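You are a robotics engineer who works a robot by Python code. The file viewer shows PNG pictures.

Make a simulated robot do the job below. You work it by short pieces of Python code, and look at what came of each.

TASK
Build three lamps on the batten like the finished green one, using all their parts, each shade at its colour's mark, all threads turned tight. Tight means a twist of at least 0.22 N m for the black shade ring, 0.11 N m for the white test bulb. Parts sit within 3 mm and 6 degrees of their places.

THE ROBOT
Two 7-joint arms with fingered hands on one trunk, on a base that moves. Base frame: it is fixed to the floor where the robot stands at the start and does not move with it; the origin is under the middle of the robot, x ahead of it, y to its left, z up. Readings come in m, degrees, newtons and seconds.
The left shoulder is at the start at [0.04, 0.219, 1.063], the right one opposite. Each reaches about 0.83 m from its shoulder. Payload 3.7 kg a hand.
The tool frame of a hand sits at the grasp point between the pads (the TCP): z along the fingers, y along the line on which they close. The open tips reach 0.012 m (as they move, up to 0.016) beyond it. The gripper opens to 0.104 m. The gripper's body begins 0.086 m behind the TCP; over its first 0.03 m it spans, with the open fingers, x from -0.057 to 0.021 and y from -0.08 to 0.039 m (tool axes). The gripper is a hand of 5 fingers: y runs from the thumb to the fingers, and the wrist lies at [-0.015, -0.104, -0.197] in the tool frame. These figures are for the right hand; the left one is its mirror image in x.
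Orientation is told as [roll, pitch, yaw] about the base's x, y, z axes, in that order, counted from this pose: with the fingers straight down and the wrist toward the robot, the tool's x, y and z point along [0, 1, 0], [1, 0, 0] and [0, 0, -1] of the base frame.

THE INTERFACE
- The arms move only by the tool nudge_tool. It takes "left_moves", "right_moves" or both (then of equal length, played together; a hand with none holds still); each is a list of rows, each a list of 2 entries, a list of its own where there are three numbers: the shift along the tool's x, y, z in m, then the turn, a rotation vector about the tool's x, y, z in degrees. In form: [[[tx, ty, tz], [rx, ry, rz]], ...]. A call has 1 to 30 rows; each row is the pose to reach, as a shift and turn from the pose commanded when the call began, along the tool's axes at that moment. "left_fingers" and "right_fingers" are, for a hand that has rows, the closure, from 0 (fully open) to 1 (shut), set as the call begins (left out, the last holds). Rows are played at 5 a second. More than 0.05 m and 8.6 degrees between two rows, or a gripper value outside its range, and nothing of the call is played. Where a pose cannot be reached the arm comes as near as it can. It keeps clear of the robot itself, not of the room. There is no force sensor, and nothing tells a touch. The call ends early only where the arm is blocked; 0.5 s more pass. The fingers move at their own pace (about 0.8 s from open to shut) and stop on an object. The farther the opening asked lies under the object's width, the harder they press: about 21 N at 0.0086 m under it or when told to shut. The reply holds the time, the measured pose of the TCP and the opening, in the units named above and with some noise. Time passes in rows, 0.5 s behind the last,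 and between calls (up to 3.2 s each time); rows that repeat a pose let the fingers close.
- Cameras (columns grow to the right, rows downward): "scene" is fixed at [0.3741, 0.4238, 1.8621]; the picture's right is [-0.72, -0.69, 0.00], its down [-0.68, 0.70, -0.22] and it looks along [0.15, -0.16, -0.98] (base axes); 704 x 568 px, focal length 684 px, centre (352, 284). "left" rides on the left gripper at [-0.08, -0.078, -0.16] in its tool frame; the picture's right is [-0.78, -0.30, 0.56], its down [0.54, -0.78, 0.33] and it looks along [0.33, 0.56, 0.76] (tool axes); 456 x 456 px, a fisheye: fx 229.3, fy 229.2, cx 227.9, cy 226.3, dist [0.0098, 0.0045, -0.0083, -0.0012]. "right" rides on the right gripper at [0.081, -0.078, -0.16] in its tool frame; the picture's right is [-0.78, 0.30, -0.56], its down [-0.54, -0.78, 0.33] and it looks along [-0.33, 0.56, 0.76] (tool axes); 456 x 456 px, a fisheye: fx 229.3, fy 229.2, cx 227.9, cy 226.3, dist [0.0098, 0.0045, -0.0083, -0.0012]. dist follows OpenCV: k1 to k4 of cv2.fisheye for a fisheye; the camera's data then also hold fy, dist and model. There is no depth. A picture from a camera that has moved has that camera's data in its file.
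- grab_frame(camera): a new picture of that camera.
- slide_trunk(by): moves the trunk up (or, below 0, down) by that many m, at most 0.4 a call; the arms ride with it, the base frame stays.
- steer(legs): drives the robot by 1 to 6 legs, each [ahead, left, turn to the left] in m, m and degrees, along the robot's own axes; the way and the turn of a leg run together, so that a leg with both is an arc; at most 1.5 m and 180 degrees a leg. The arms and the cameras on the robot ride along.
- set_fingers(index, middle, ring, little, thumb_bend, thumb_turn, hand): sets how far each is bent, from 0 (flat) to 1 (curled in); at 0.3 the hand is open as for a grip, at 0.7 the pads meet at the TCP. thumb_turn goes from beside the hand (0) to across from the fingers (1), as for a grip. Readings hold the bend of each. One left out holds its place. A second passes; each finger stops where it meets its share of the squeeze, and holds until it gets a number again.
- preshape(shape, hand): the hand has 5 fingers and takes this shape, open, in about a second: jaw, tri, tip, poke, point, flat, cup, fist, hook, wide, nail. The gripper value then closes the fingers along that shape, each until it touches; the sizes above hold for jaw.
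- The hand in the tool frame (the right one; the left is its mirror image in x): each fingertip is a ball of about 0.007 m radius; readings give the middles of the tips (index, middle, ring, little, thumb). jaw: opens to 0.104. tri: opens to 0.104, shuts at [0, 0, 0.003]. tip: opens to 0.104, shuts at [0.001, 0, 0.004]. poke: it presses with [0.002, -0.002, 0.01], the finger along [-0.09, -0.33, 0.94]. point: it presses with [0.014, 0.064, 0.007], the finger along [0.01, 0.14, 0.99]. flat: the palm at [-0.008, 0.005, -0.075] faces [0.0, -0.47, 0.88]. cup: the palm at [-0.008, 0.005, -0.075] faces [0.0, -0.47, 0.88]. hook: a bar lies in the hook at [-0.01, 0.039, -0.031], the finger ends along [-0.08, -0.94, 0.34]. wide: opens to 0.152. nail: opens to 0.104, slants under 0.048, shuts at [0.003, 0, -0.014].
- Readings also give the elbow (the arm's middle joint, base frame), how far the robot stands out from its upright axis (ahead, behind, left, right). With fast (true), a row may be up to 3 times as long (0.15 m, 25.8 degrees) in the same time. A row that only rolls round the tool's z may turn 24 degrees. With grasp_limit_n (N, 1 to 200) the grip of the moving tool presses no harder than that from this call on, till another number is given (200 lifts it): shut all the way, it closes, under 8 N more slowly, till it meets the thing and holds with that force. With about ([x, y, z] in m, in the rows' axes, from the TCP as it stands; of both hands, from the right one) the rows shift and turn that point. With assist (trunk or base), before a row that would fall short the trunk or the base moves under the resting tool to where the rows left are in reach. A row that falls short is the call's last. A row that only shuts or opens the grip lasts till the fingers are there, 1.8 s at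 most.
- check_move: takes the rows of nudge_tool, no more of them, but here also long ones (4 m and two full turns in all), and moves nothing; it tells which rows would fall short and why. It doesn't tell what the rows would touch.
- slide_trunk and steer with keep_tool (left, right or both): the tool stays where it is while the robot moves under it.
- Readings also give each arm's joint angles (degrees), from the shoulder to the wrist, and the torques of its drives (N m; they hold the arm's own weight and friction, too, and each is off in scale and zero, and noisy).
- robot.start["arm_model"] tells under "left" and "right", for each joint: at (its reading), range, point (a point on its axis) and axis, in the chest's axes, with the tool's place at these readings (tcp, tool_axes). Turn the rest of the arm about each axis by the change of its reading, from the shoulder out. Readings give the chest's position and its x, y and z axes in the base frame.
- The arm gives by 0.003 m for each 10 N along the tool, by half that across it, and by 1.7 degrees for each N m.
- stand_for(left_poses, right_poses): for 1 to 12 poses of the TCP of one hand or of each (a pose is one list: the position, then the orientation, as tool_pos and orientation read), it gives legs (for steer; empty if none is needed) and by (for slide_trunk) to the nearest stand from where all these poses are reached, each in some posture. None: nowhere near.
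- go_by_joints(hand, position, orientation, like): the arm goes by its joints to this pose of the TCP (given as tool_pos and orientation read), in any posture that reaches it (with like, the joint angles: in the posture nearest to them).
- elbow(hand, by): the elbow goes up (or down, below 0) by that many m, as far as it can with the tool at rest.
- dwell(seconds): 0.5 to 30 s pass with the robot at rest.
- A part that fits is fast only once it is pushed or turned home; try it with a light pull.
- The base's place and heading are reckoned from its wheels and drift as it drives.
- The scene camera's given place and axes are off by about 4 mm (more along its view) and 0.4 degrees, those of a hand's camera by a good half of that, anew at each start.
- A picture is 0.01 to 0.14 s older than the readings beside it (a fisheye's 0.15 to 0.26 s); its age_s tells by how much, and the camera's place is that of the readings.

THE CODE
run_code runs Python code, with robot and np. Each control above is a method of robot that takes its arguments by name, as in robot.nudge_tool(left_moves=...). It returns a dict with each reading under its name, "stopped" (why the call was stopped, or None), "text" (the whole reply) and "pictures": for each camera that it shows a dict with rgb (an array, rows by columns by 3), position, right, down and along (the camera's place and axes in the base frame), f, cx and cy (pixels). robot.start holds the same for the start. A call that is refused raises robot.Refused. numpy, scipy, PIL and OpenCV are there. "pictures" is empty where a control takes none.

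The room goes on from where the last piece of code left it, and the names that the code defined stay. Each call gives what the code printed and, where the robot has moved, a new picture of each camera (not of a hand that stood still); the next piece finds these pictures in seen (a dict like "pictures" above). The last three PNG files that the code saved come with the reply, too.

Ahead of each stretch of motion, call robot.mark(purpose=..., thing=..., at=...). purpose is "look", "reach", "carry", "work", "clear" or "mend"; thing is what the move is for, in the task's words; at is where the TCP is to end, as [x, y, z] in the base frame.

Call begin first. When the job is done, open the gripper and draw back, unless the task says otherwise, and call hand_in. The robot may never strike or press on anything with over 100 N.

Request:
begin()

```text
The code runs in /workdir/runs/start0.
time: 0.0
left_tool_pos: [0.402, 0.3099, 1.0768]
left_orientation: [-0.2, 0.0, 0.0]
left_opening: 0.1037
left_shape: jaw
left_bend: [0.3, 0.3, 0.3, 0.3, 0.3, 0.97]
left_fingertips: [[-0.0054, 0.0578, 0.0038], [0.0111, 0.0587, 0.004], [0.0285, 0.0603, -0.0001], [0.0431, 0.0567, -0.0189], [0.0, -0.0593, 0.0018]]
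left_joint angles: [-2.5, 118.3, 30.9, 118.0, 104.1, -69.8, 42.1]
left_joint torques: [5.53, 14.2, 4.59, -3.1, -0.51, 0.52, 0.0]
left_elbow: [0.0637, 0.4916, 1.222]
right_tool_pos: [0.4256, -0.0092, 1.066]
right_orientation: [0.0, 0.0, 0.0]
right_opening: 0.1035
right_shape: jaw
right_bend: [0.3, 0.3, 0.3, 0.3, 0.3, 0.97]
right_fingertips: [[0.0061, 0.058, 0.003], [-0.0109, 0.0587, 0.0036], [-0.028, 0.0588, 0.0005], [-0.0431, 0.0571, -0.0188], [-0.0003, -0.0581, 0.0028]]
right_joint angles: [110.2, 19.0, -72.3, 106.7, -102.2, 105.7, -96.5]
right_joint torques: [13.21, 0.26, 5.63, -2.39, -0.74, -0.08, 0.02]
right_elbow: [0.3258, -0.3041, 1.1765]
trunk travel left (down, up): [-0.3, 0.171]
robot x, y, heading: [0.0015, 0.0038, 0.0]
stands out: [0.502, 0.399, 0.574, 0.367]
chest position: [0.0008, 0.0014, 1.0609]
chest axes: [[1.0, 0.0, -0.0009], [0.0, 1.0, -0.0014], [0.0009, 0.0014, 1.0]]
at 0 s; pictures: scene, right, left
```

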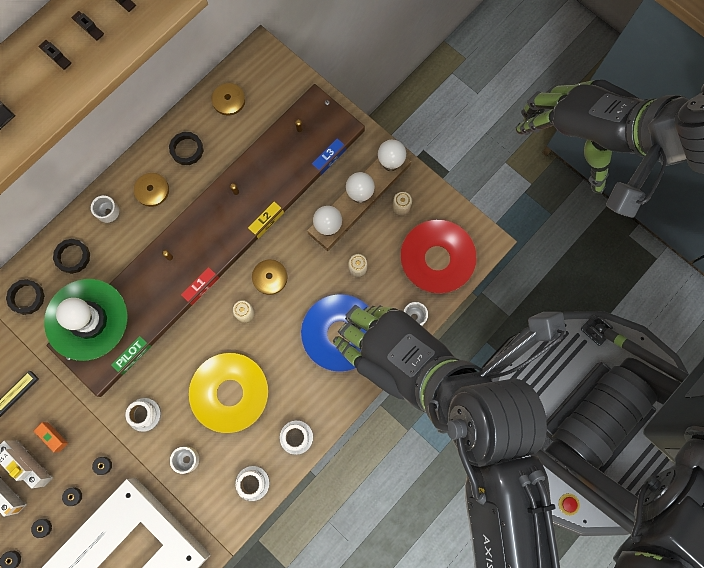

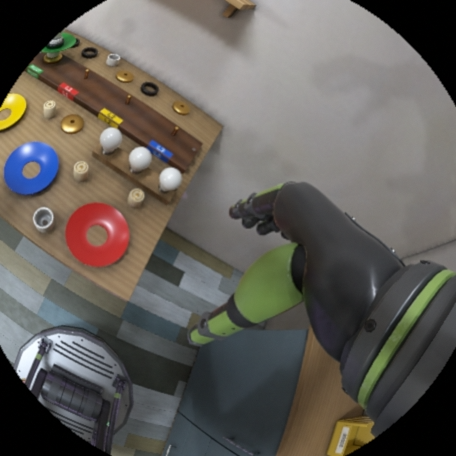

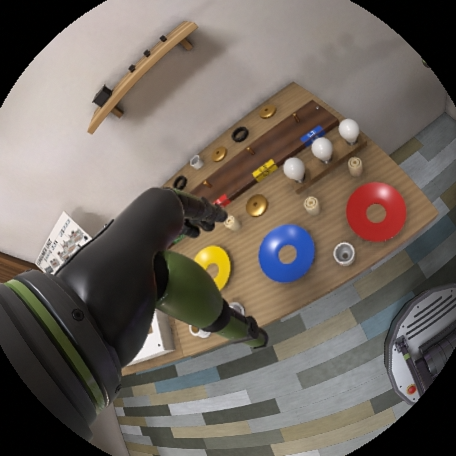

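```python
from PIL import Image
import json
S=robot.start
print(S.keys())
print(S['text'])
for k,p in S['pictures'].items():
    print(k,{a:(b if a!='rgb' else b.shape) for a,b in p.items()})
print(json.dumps(S['arm_model'],default=lambda x: np.asarray(x).tolist()))
def crop(img,box,s,name):
    im=Image.fromarray(img).crop(box); im=im.resize((int(im.width*s),int(im.height*s)),Image.BICUBIC); im.save(name)
sc=S['pictures']['scene']['rgb']
crop(sc,(0,180,300,420),4,'a.png')
crop(sc,(100,320,400,540),4,'b.png')
crop(sc,(200,60,520,380),3.5,'c.png')
```

```text
dict_keys(['stopped', 'text', 'time', 'left_tool_pos', 'left_orientation', 'left_opening', 'left_shape', 'left_bend', 'left_fingertips', 'left_joint angles', 'left_joint torques', 'left_elbow', 'right_tool_pos', 'right_orientation', 'right_opening', 'right_shape', 'right_bend', 'right_fingertips', 'right_joint angles', 'right_joint torques', 'right_elbow', 'trunk travel left (down, up)', 'robot x, y, heading', 'stands out', 'chest position', 'chest axes', 'pictures', 'arm_model'])
time: 0.0
left_tool_pos: [0.402, 0.3099, 1.0768]
left_orientation: [-0.2, 0.0, 0.0]
left_opening: 0.1037
left_shape: jaw
left_bend: [0.3, 0.3, 0.3, 0.3, 0.3, 0.97]
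left_fingertips: [[-0.0054, 0.0578, 0.0038], [0.0111, 0.0587, 0.004], [0.0285, 0.0603, -0.0001], [0.0431, 0.0567, -0.0189], [0.0, -0.0593, 0.0018]]
left_joint angles: [-2.5, 118.3, 30.9, 118.0, 104.1, -69.8, 42.1]
left_joint torques: [5.53, 14.2, 4.59, -3.1, -0.51, 0.52, 0.0]
left_elbow: [0.0637, 0.4916, 1.222]
right_tool_pos: [0.4256, -0.0092, 1.066]
right_orientation: [0.0, 0.0, 0.0]
right_opening: 0.1035
right_shape: jaw
right_bend: [0.3, 0.3, 0.3, 0.3, 0.3, 0.97]
right_fingertips: [[0.0061, 0.058, 0.003], [-0.0109, 0.0587, 0.0036], [-0.028, 0.0588, 0.0005], [-0.0431, 0.0571, -0.0188], [-0.0003, -0.0581, 0.0028]]
right_joint angles: [110.2, 19.0, -72.3, 106.7, -102.2, 105.7, -96.5]
right_joint torques: [13.21, 0.26, 5.63, -2.39, -0.74, -0.08, 0.02]
right_elbow: [0.3258, -0.3041, 1.1765]
trunk travel left (down, up): [-0.3, 0.171]
robot x, y, heading: [0.0015, 0.0038, 0.0]
stands out: [0.502, 0.399, 0.574, 0.367]
chest position: [0.0008, 0.0014, 1.0609]
chest axes: [[1.0, 0.0, -0.0009], [0.0, 1.0, -0.0014], [0.0009, 0.0014, 1.0]]
scene {'position': array([0.3741, 0.4238, 1.8621]), 'right': array([-0.7208, -0.6931,  0.    ]), 'down': array([-0.6764,  0.7034, -0.2186]), 'along': array([ 0.1515, -0.1576, -0.9758]), 'f': 683.8, 'cx': 352.0, 'cy': 284.0, 'age_s': 0.035, 'rgb': (568, 704, 3)}
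right {'position': array([0.349 , 0.0724, 1.2275]), 'right': array([ 0.2962, -0.7762,  0.5566]), 'down': array([-0.7777, -0.5343, -0.3313]), 'along': array([ 0.5545, -0.3347, -0.7619]), 'f': 229.3, 'cx': 227.9, 'cy': 226.3, 'fy': 229.2, 'dist': array([ 0.0098,  0.0045, -0.0083, -0.0012]), 'model': 'fisheye', 'age_s': 0.227, 'rgb': (456, 456, 3)}
left {'position': array([0.3245, 0.2295, 1.2373]), 'right': array([-0.296 , -0.7768, -0.5559]), 'down': array([-0.7778,  0.5338, -0.3317]), 'along': array([ 0.5544,  0.3341, -0.7623]), 'f': 229.3, 'cx': 227.9, 'cy': 226.3, 'fy': 229.2, 'dist': array([ 0.0098,  0.0045, -0.0083, -0.0012]), 'model': 'fisheye', 'age_s': 0.228, 'rgb': (456, 456, 3)}
{"left": {"at": [-2.47, 118.26, 30.87, 118.03, 104.14, -69.79, 42.12], "range": [[-66.0, 170.0], [-23.0, 147.0], [-147.0, 147.0], [2.0, 144.0], [-164.0, 164.0], [-115.0, 115.0], [-172.0, 172.0]], "point": [[0.039, 0.1491, 0.0008], [0.039, 0.2176, 0.0009], [0.0409, 0.3014, 0.0461], [0.0629, 0.4919, 0.1597], [0.1431, 0.4463, 0.1854], [0.2953, 0.3211, 0.2139], [0.3285, 0.3213, 0.17]], "axis": [[0.0, -1.0, -0.0014], [0.9991, 0.0001, -0.0422], [-0.02, -0.8801, -0.4743], [0.4806, 0.4075, -0.7765], [-0.7645, 0.6285, -0.1433], [-0.534, -0.7419, -0.4054], [-0.6029, -0.0019, 0.7978]], "slides": [false, false, false, false, false, false, false], "tcp": [0.4001, 0.3066, 0.0168], "tool_axes": [[-0.0014, 1.0, 0.0013], [1.0, 0.0014, 0.0014], [0.0014, 0.0013, -1.0]]}, "right": {"at": [110.24, 19.0, -72.31, 106.67, -102.2, 105.71, -96.45], "range": [[-66.0, 170.0], [-23.0, 147.0], [-147.0, 147.0], [2.0, 144.0], [-164.0, 164.0], [-115.0, 115.0], [-172.0, 172.0]], "point": [[0.039, -0.1521, 0.0004], [0.039, -0.2207, 0.0003], [0.1234, -0.2517, 0.0315], [0.324, -0.3061, 0.1121], [0.3349, -0.2176, 0.1471], [0.3196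, -0.0272, 0.2036], [0.3528, -0.0272, 0.1597]], "axis": [[0.0, -1.0, -0.0014], [0.3468, 0.0013, -0.9379], [0.8868, -0.326, 0.3275], [-0.4232, -0.2885, 0.8589], [-0.0767, 0.9559, 0.2833], [-0.793, 0.1138, -0.5985], [0.6026, 0.0016, -0.7981]], "slides": [false, false, false, false, false, false, false], "tcp": [0.4242, -0.0118, 0.0064], "tool_axes": [[0.0001, 1.0, 0.0021], [1.0, -0.0001, 0.001], [0.001, 0.0021, -1.0]]}}
at 0 s; pictures: a.png, b.png, c.png
```

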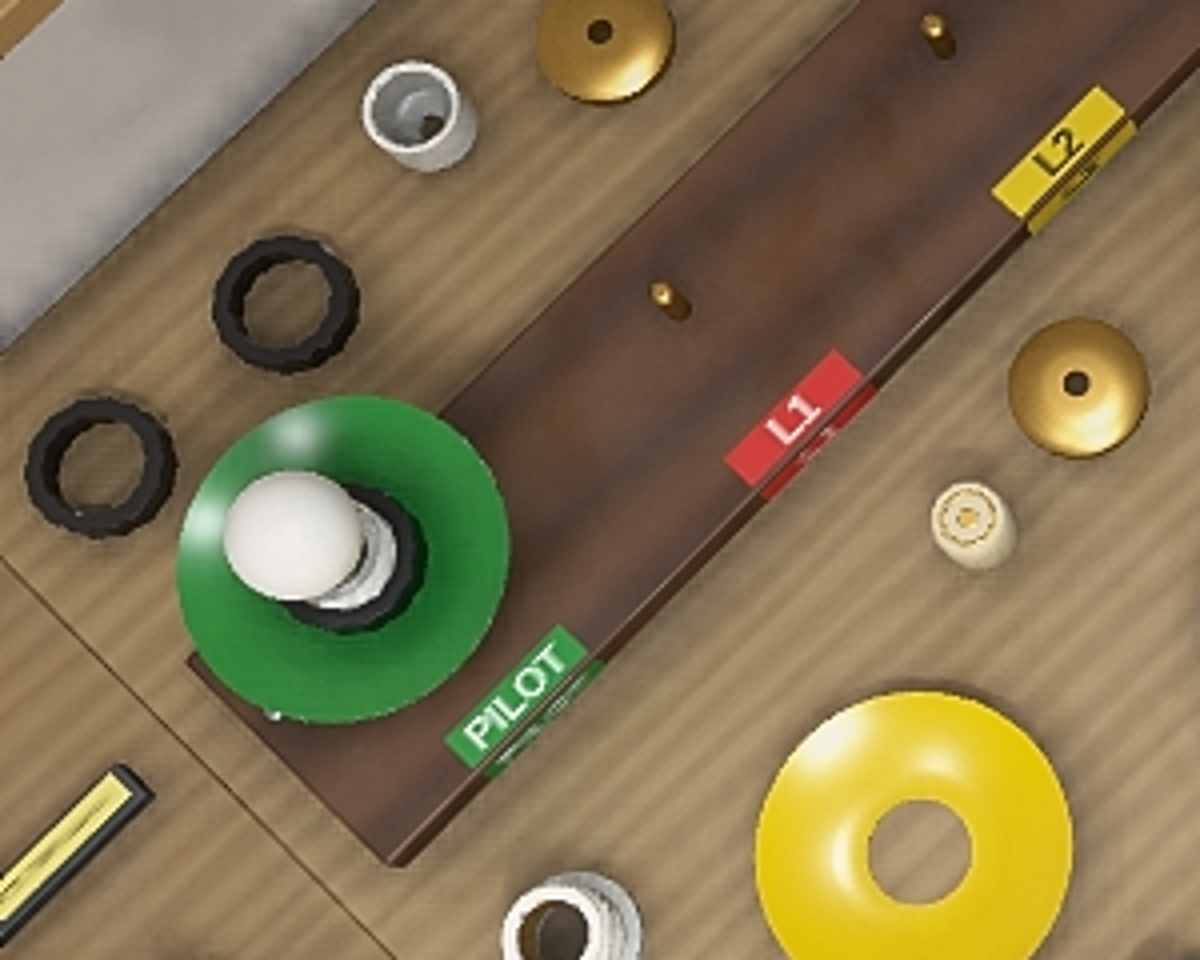

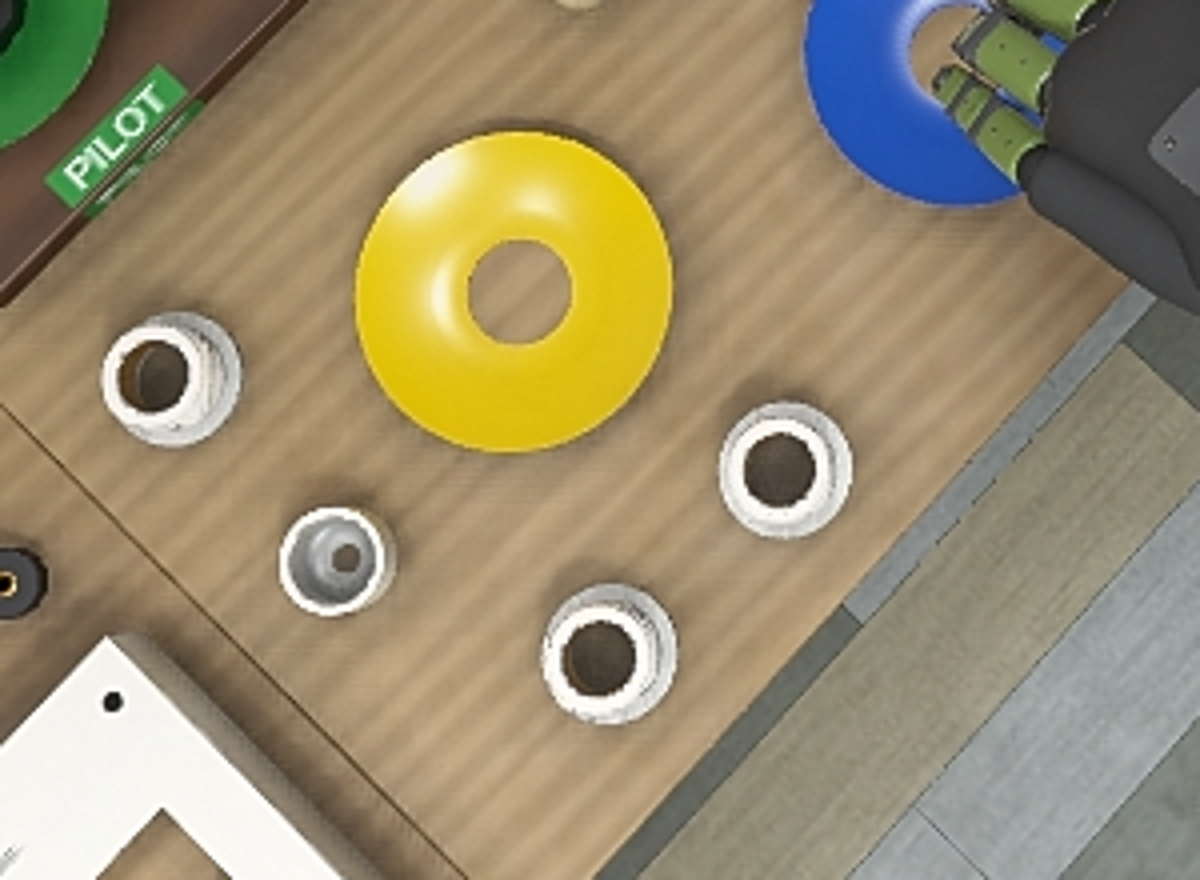

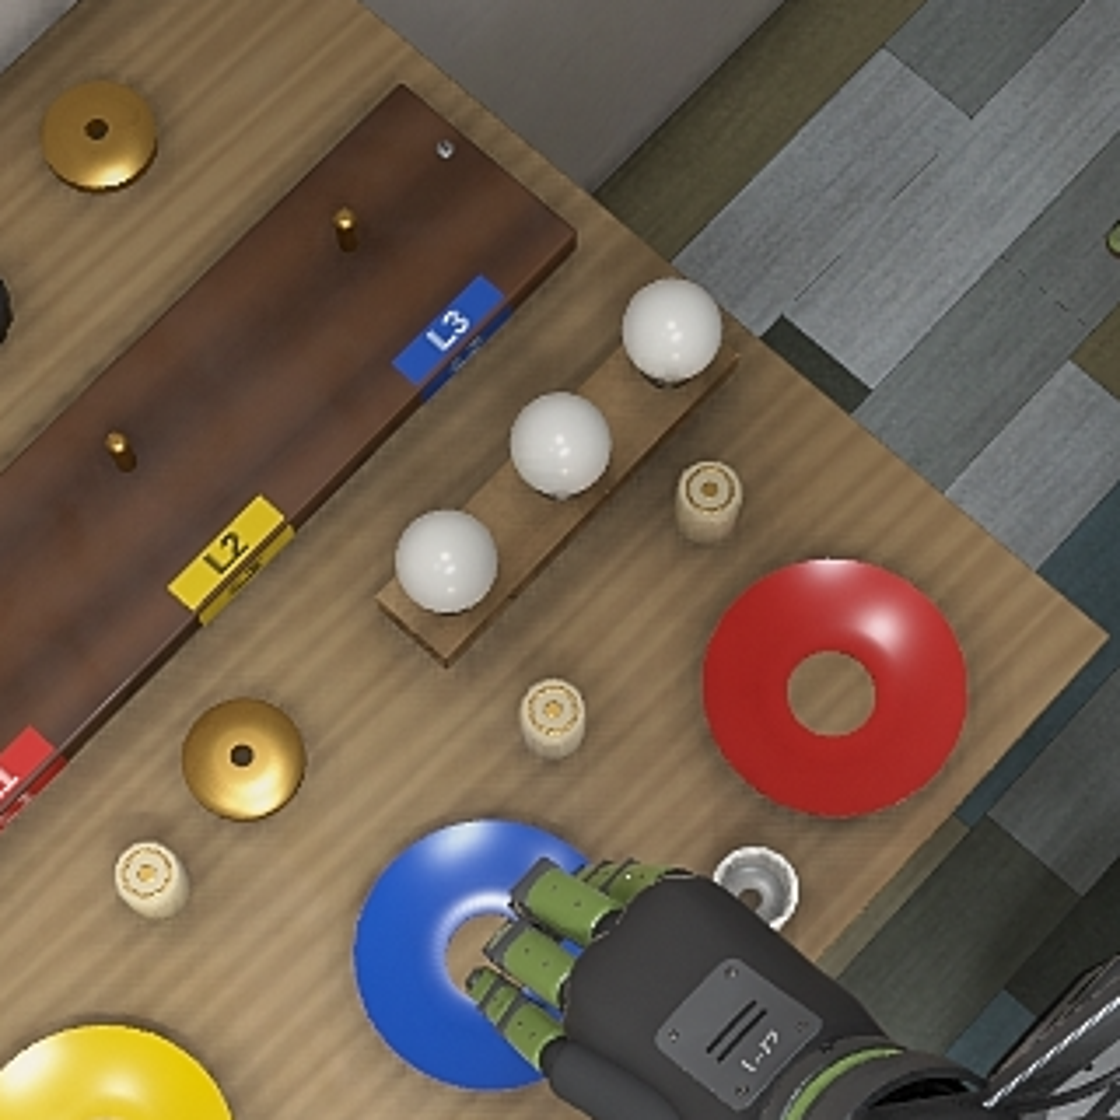

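```python
r=S['pictures']['right']['rgb']; l=S['pictures']['left']['rgb']
crop(r,(0,20,120,140),9,'a.png')
crop(r,(0,40,230,290),4.5,'b.png')
crop(l,(160,80,440,350),4,'c.png')
```

```text
at 0 s; pictures: a.png, b.png, c.png
```

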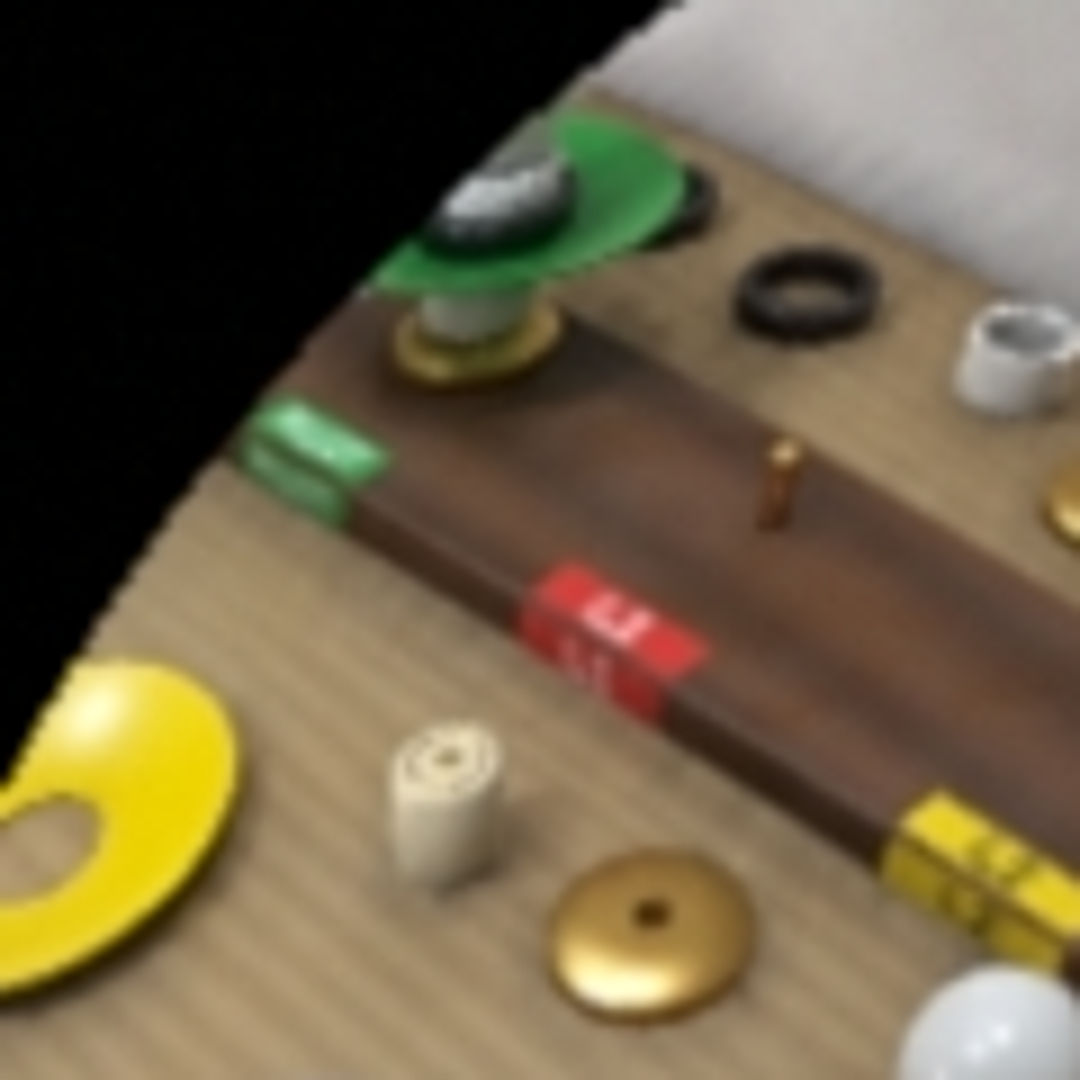

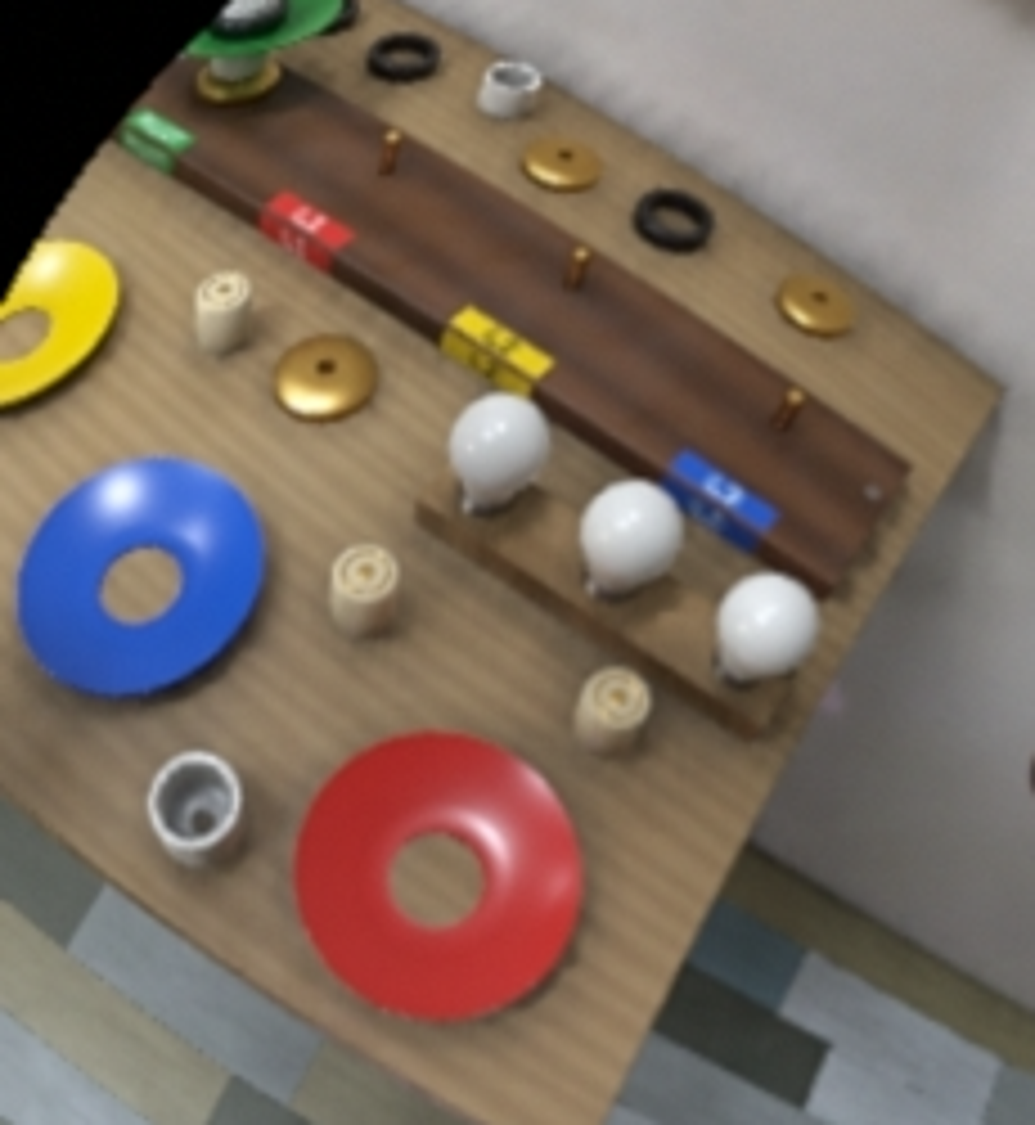

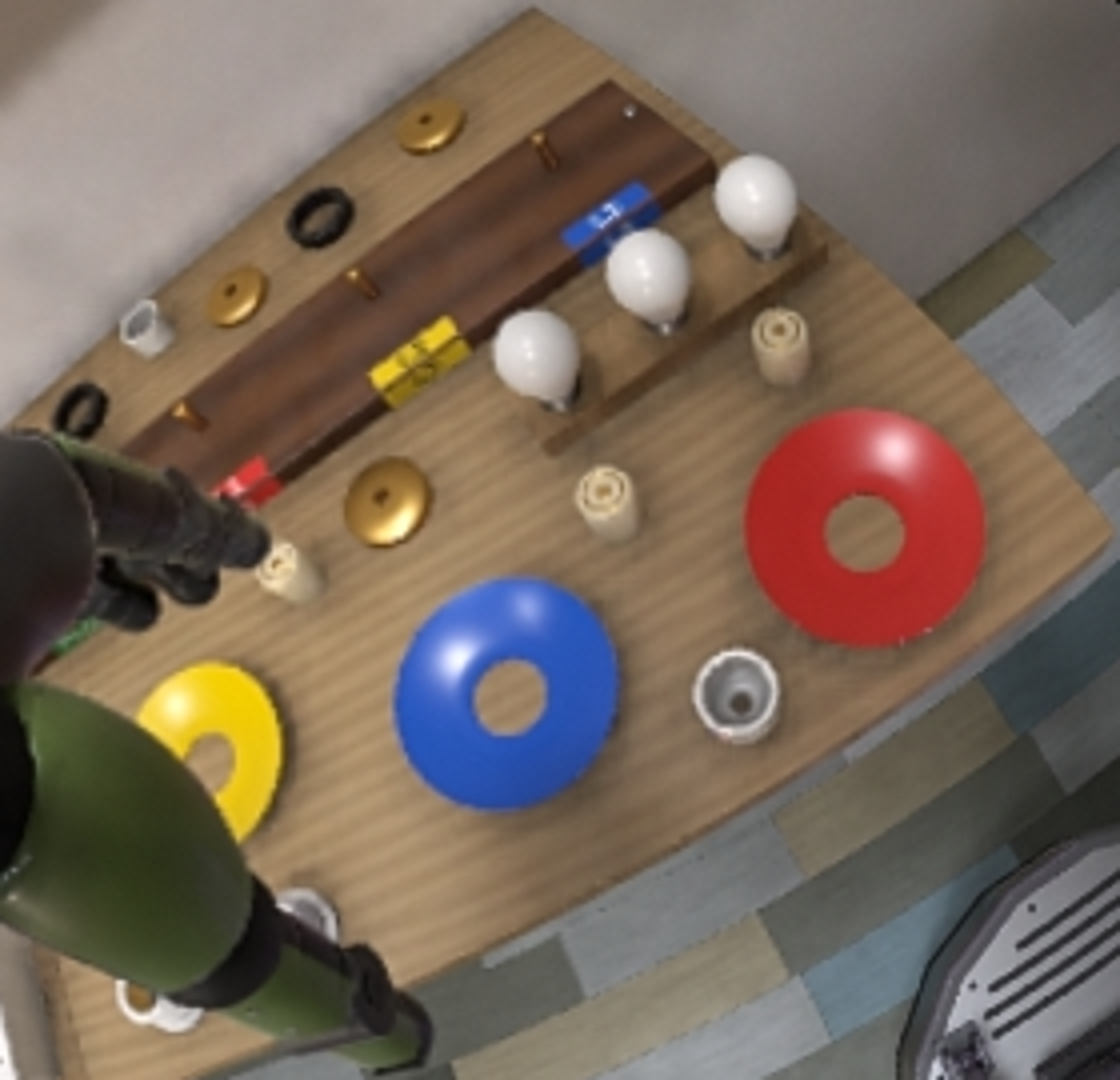

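```python
import cv2
from scipy.spatial.transform import Rotation as Rot
from scipy.optimize import least_squares
np.set_printoptions(precision=4,suppress=True,linewidth=160)
def camR(c):
    M=np.array([c['right'],c['down'],c['along']],float)
    u,s,vt=np.linalg.svd(M); return u@vt
def proj(c,P):
    P=np.asarray(P,float); q=(P-np.asarray(c['position']))@camR(c).T
    if c.get('model')=='fisheye':
        r=np.hypot(q[...,0],q[...,1]); th=np.arctan2(r,q[...,2]); k=c['dist']
        td=th*(1+k[0]*th**2+k[1]*th**4+k[2]*th**6+k[3]*th**8); s=td/np.maximum(r,1e-12)
        return np.stack([c['f']*q[...,0]*s+c['cx'],c['fy']*q[...,1]*s+c['cy']],-1)
    return np.stack([c['f']*q[...,0]/q[...,2]+c['cx'],c['f']*q[...,1]/q[...,2]+c['cy']],-1)
def ray(c,uv):
    uv=np.asarray(uv,float)
    x=(uv[...,0]-c['cx'])/c['f']; y=(uv[...,1]-c['cy'])/c.get('fy',c['f'])
    if c.get('model')=='fisheye':
        td=np.hypot(x,y); th=td.copy(); k=c['dist']
        for _ in range(15):
            th=td/(1+k[0]*th**2+k[1]*th**4+k[2]*th**6+k[3]*th**8)
        s=np.sin(th)/np.maximum(td,1e-12); d=np.stack([x*s,y*s,np.cos(th)],-1)
    else:
        d=np.stack([x,y,np.ones_like(x)],-1); d/=np.linalg.norm(d,axis=-1,keepdims=True)
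    return d@camR(c)
def onz(c,uv,z):
    d=ray(c,uv); p=np.asarray(c['position']); return p+d*((z-p[2])/d[...,2])[...,None]
def tri(obs):
    A=np.zeros((3,3)); b=np.zeros(3)
    for c,uv in obs:
        d=ray(c,uv); M=np.eye(3)-np.outer(d,d); A+=M; b+=M@np.asarray(c['position'])
    P=np.linalg.solve(A,b)
    return P,[np.round(proj(c,P)-uv,1) for c,uv in obs]
def grab(cam,n=6):
    ps=[]
    for i in range(n):
        o=robot.grab_frame(camera=cam); ps.append(o['pictures'][cam])
    c=dict(ps[-1]); c['rgb']=np.mean([p['rgb'].astype(float) for p in ps],0).round().astype(np.uint8)
    for k in ['position','right','down','along']: c[k]=np.mean([p[k] for p in ps],0)
    c['o']={k:v for k,v in o.items() if k!='pictures'}
    return c
o=robot.grab_frame(camera='scene'); print(o.keys()); print(o['text'])
C0={k:grab(k,6) for k in ['scene','left','right']}
for k in C0: print(k,C0[k]['position'],C0[k]['o'].get('time'))
# pixel coords: (crop px / scale + origin - 0.5)
def px(x,y,ox,oy,s): return np.array([x/s+ox-0.5,y/s+oy-0.5])
scn,L,Rr=C0['scene'],C0['left'],C0['right']
pts={'bulb1':((446,561),(537,353),(499,443)),'bulb2':((560,444),(648,272),(632,530)),'bulb3':((672,329),(756,196),(767,622)),
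'ins2':((553,710),(604,490),(366,570)),'ins3':((709,488),(780,330),(616,696)),'red':((831,694),(865,533),(437,880)),
'rose1':((241,755),(381,497),(326,367)),'rose3':((97,128),(427,120),(820,297)),'stud3':((344,218),(538,139),(795,399)),'stud2':((116,443),(353,275),(581,256)),'screw':((445,149),(630,111),(872,491)),'corner':((1108,635),(1118,535),None),'bat':((402,85),(610,80),(908,466))}
for n,(a,b,c) in pts.items():
    ob=[(scn,px(*a,200,60,3.5)),(L,px(*b,160,80,4))]
    if c: ob.append((Rr,px(*c,0,40,4.5)))
    print(n,*tri(ob))
```

```text
dict_keys(['stopped', 'text', 'taken', 'pictures'])
taken
scene [0.3741 0.4238 1.8621] None
left [0.3245 0.2295 1.2373] None
right [0.349  0.0724 1.2275] None
bulb1 [0.6281 0.2131 0.8606] [array([ 0.9, -1.7]), array([-1.6,  0.3]), array([-0.6,  1.1])]
bulb2 [0.6291 0.1396 0.8621] [array([ 1. , -1.6]), array([-1.3,  0.2]), array([-0.8,  0.8])]
bulb3 [0.6294 0.0663 0.8635] [array([ 1.3, -1.1]), array([-1.4,  0.1]), array([-0.4,  0.7])]
ins2 [0.5521 0.2247 0.8371] [array([ 0.7, -1.9]), array([-1.6,  0.4]), array([-0.6,  1.2])]
ins3 [0.5711 0.102  0.838 ] [array([ 1.2, -0.8]), array([-1.6,  0.1]), array([-0.1,  0.8])]
red [0.4709 0.125  0.8029] [array([ 0.8, -1.3]), array([-1.3,  0.1]), array([-0.5,  0.9])]
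rose1 [0.6434 0.3333 0.8132] [array([ 0.3, -1.7]), array([-1. ,  0.4]), array([-0.4,  0.8])]
rose3 [0.9113 0.164  0.814 ] [array([ 1.1, -1.3]), array([-1. ,  0.3]), array([-0.2,  0.5])]
stud3 [0.7804 0.1248 0.8457] [array([ 1. , -1.1]), array([-0.9,  0.5]), array([-0.1,  0.3])]
stud2 [0.7782 0.2736 0.8451] [array([ 0.5, -1.5]), array([-0.6,  0.4]), array([-0.4,  0.3])]
screw [0.7795 0.0598 0.8233] [array([ 1.3, -1.1]), array([-1.2,  0.3]), array([-0.2,  0.5])]
corner [0.3961 0.0132 0.7948] [array([ 1.6, -0.3]), array([-1.1,  0. ])]
bat [0.8174 0.0504 0.8223] [array([ 1.2, -0.7]), array([-1.2,  0.4]), array([0.2, 0.4])]
at 0 s; pictures: none, as the robot has not moved
```

```python
import os; print(os.cpu_count())
def tiles(img,cs,h,s,name,cols=4):
    ims=[]
    for (u,v) in cs:
        im=Image.fromarray(img).crop((int(u-h),int(v-h),int(u+h),int(v+h))).resize((int(2*h*s),)*2,Image.LANCZOS); ims.append(np.array(im))
    while len(ims)%cols: ims.append(np.zeros_like(ims[0]))
    Image.fromarray(np.vstack([np.hstack(ims[i:i+cols]) for i in range(0,len(ims),cols)])).save(name)
tiles(scn['rgb'],[(142,414),(184,460),(252,483),(296,437),(104,208),(243,311),(358,265),(402,203),(71,256),(269,277),(167,255),(80,318)],24,7,'a.png')
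Image.fromarray(L['rgb']).resize((1254,1254),Image.LANCZOS).save('b.png')
Image.fromarray(scn['rgb']).resize((1408,1136),Image.LANCZOS).save('c.png')
print('shelf',tri([(scn,(207,4)),(L,(196,22))]))
```

```text
2
shelf (array([0.8383, 0.1786, 1.1556]), [array([ 4. , -4.4]), array([-2. ,  2.5])])
at 0 s; pictures: a.png, b.png, c.png
```

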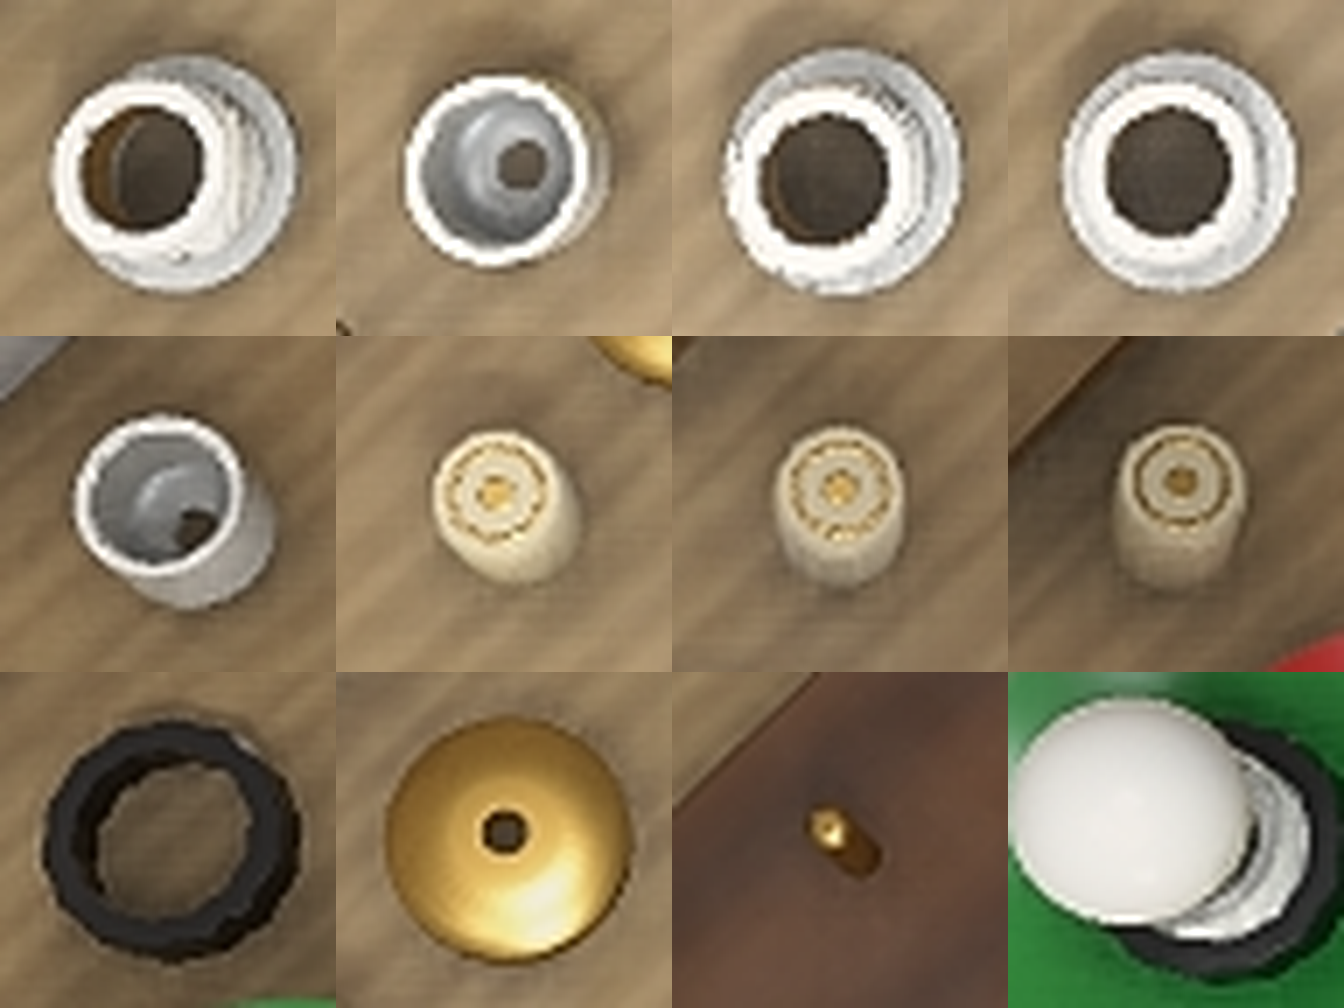

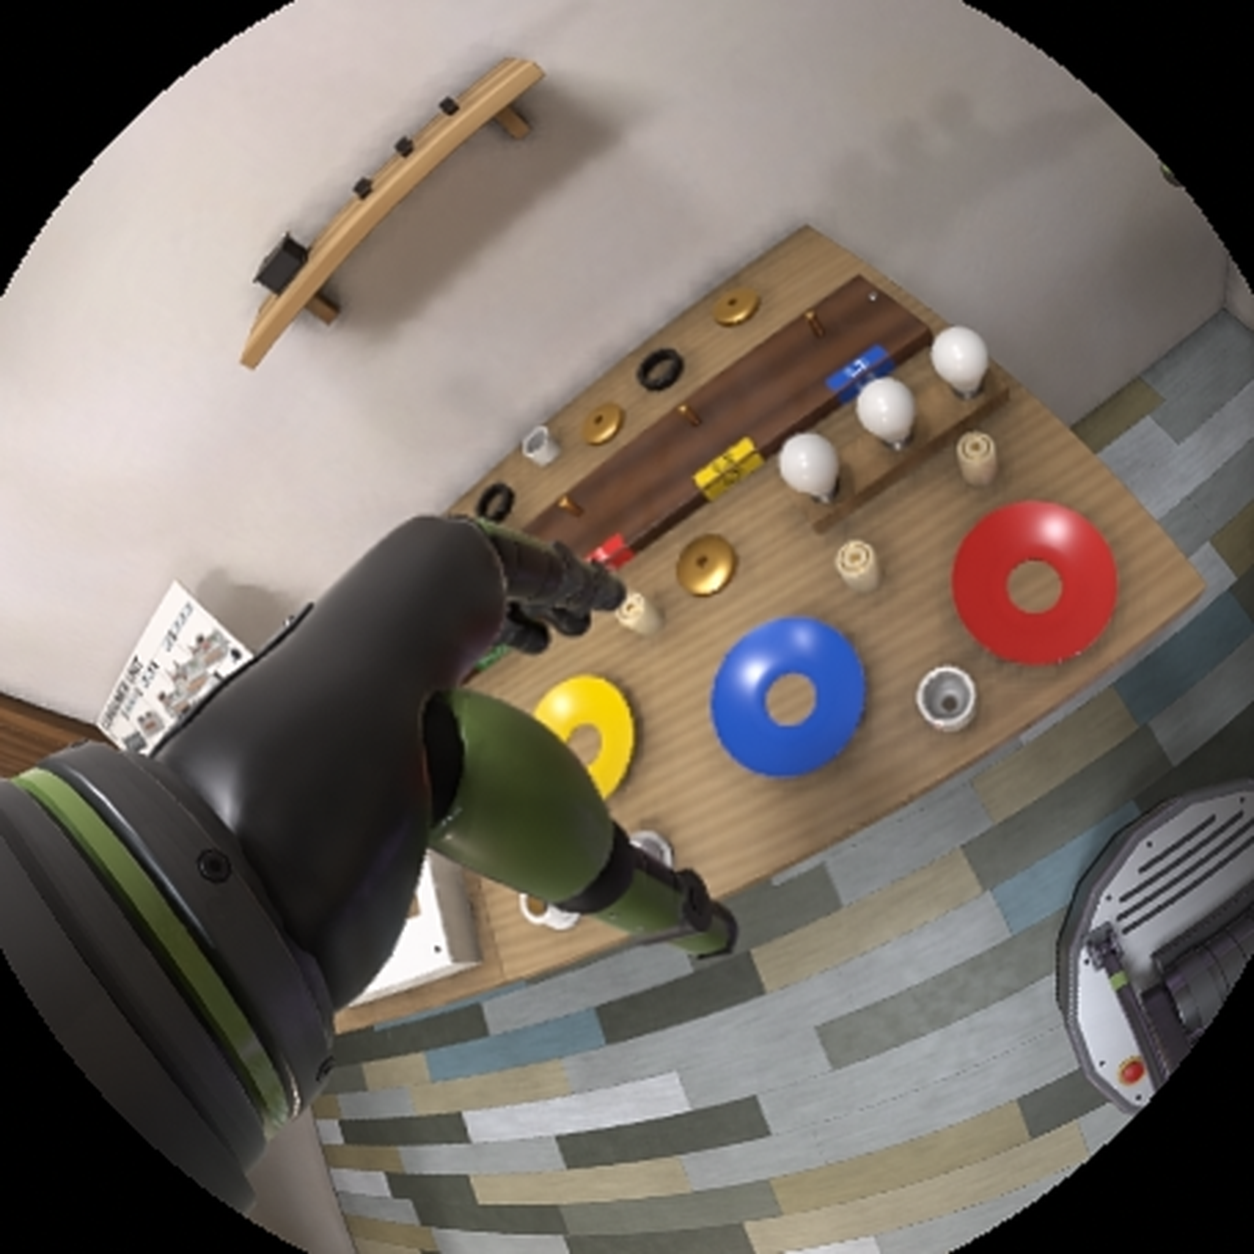

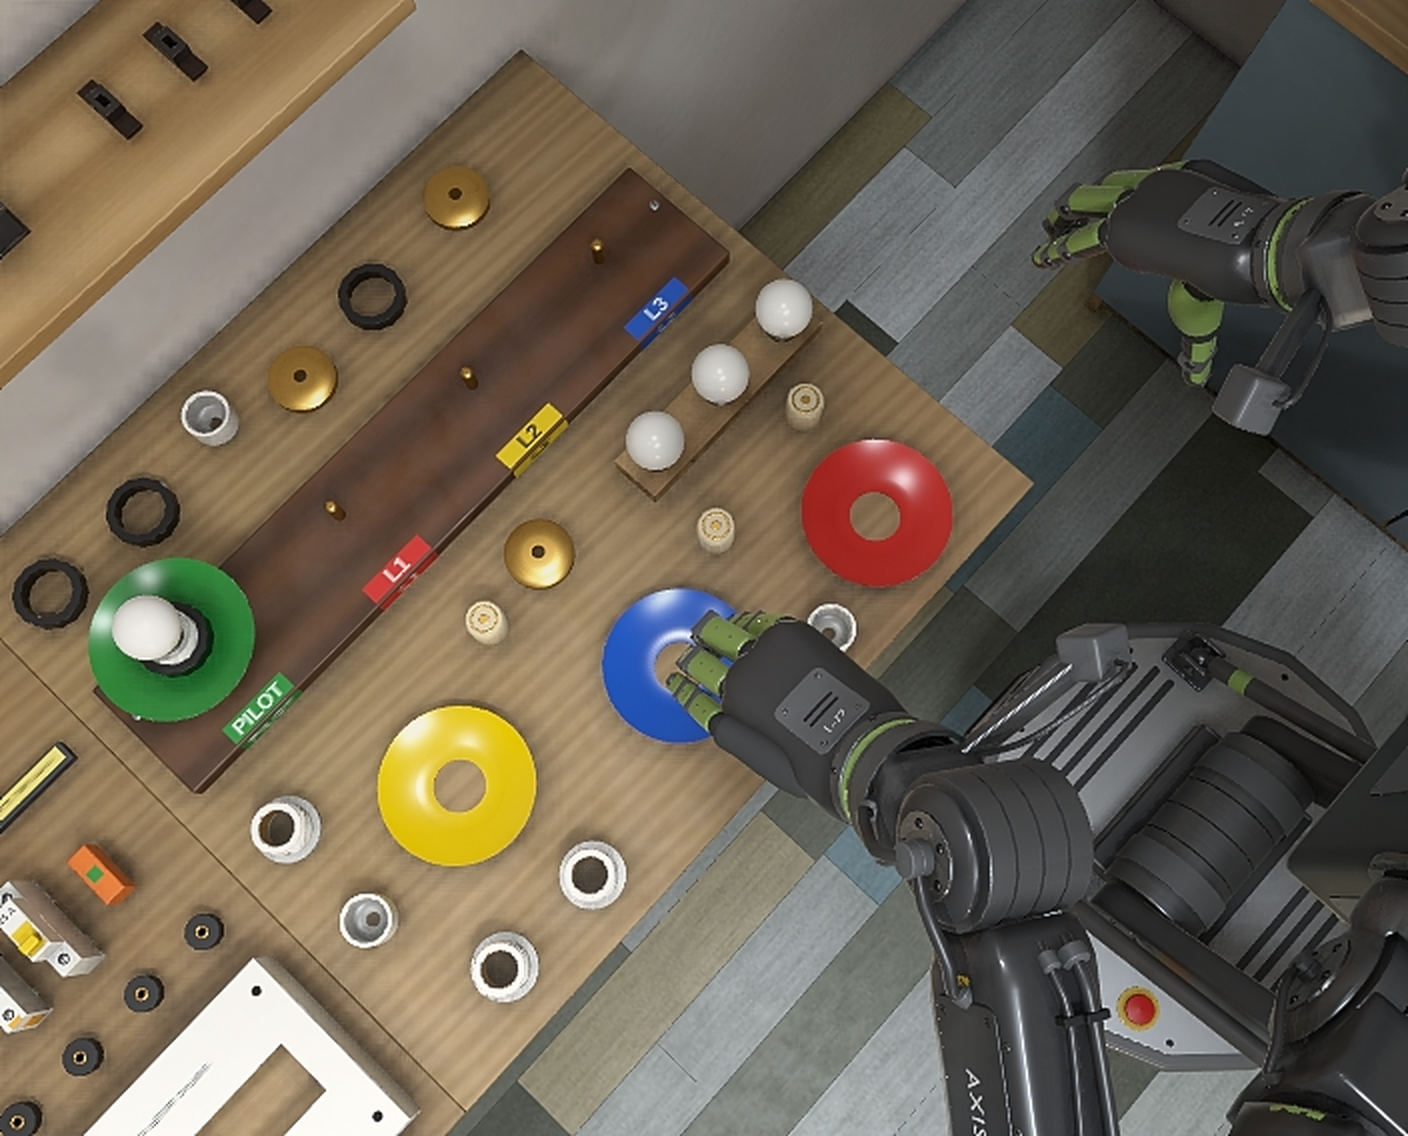

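```python
Image.fromarray(Rr['rgb']).resize((1254,1254),Image.LANCZOS).save('a.png')
crop(Rr['rgb'],(0,280,200,456),6,'b.png')
crop(L['rgb'],(330,250,456,440),6,'c.png')
print('estop',tri([(scn,(568,504)),(L,(411,389))]))
for z in (1.1,1.2,1.3): print('chest',onz(scn,(645,430),z))
for z in (0.2,0.3): print('base',onz(L,(385,360),z),onz(L,(400,312),z))
print('shelf',tri([(scn,(207,3)),(L,(197,25))]))
print('corner',tri([(scn,(261,25)),(L,(293.5,82)),(Rr,(222,126))]))
print(robot.stand_for(left_poses=[[0.91,0.6,0.81,0,0,0],[0.91,0.42,0.81,0,0,0],[0.43,0.48,0.83,0,0,0],[0.44,0.56,0.83,0,0,0],[0.78,0.42,0.98,0,0,0]],right_poses=[[0.91,0.16,0.81,0,0,0],[0.91,0.26,0.81,0,0,0],[0.42,0.21,0.82,0,0,0],[0.47,0.125,0.82,0,0,0],[0.78,0.125,0.98,0,0,0]]))
```

```text
estop (array([-0.0807,  0.1911,  0.2434]), [array([ 0.1, -0. ]), array([-0.1, -0. ])])
chest [0.1492 0.1969 1.1   ]
chest [0.1787 0.2267 1.2   ]
chest [0.2082 0.2565 1.3   ]
base [0.0883 0.2484 0.2   ] [0.2404 0.1102 0.2   ]
base [0.111  0.2466 0.3   ] [0.2485 0.1217 0.3   ]
shelf (array([0.8435, 0.1781, 1.1487]), [array([ 2.4, -2.7]), array([-1.2,  1.5])])
corner (array([0.9729, 0.0269, 0.7991]), [array([ 1.1, -0.5]), array([-1.1,  0.2]), array([0.2, 0.6])])
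{'stopped': None, 'text': 'legs: None\nby: None', 'legs': None, 'by': None, 'pictures': {}}
at 0 s; pictures: scene, a.png, b.png, c.png
```

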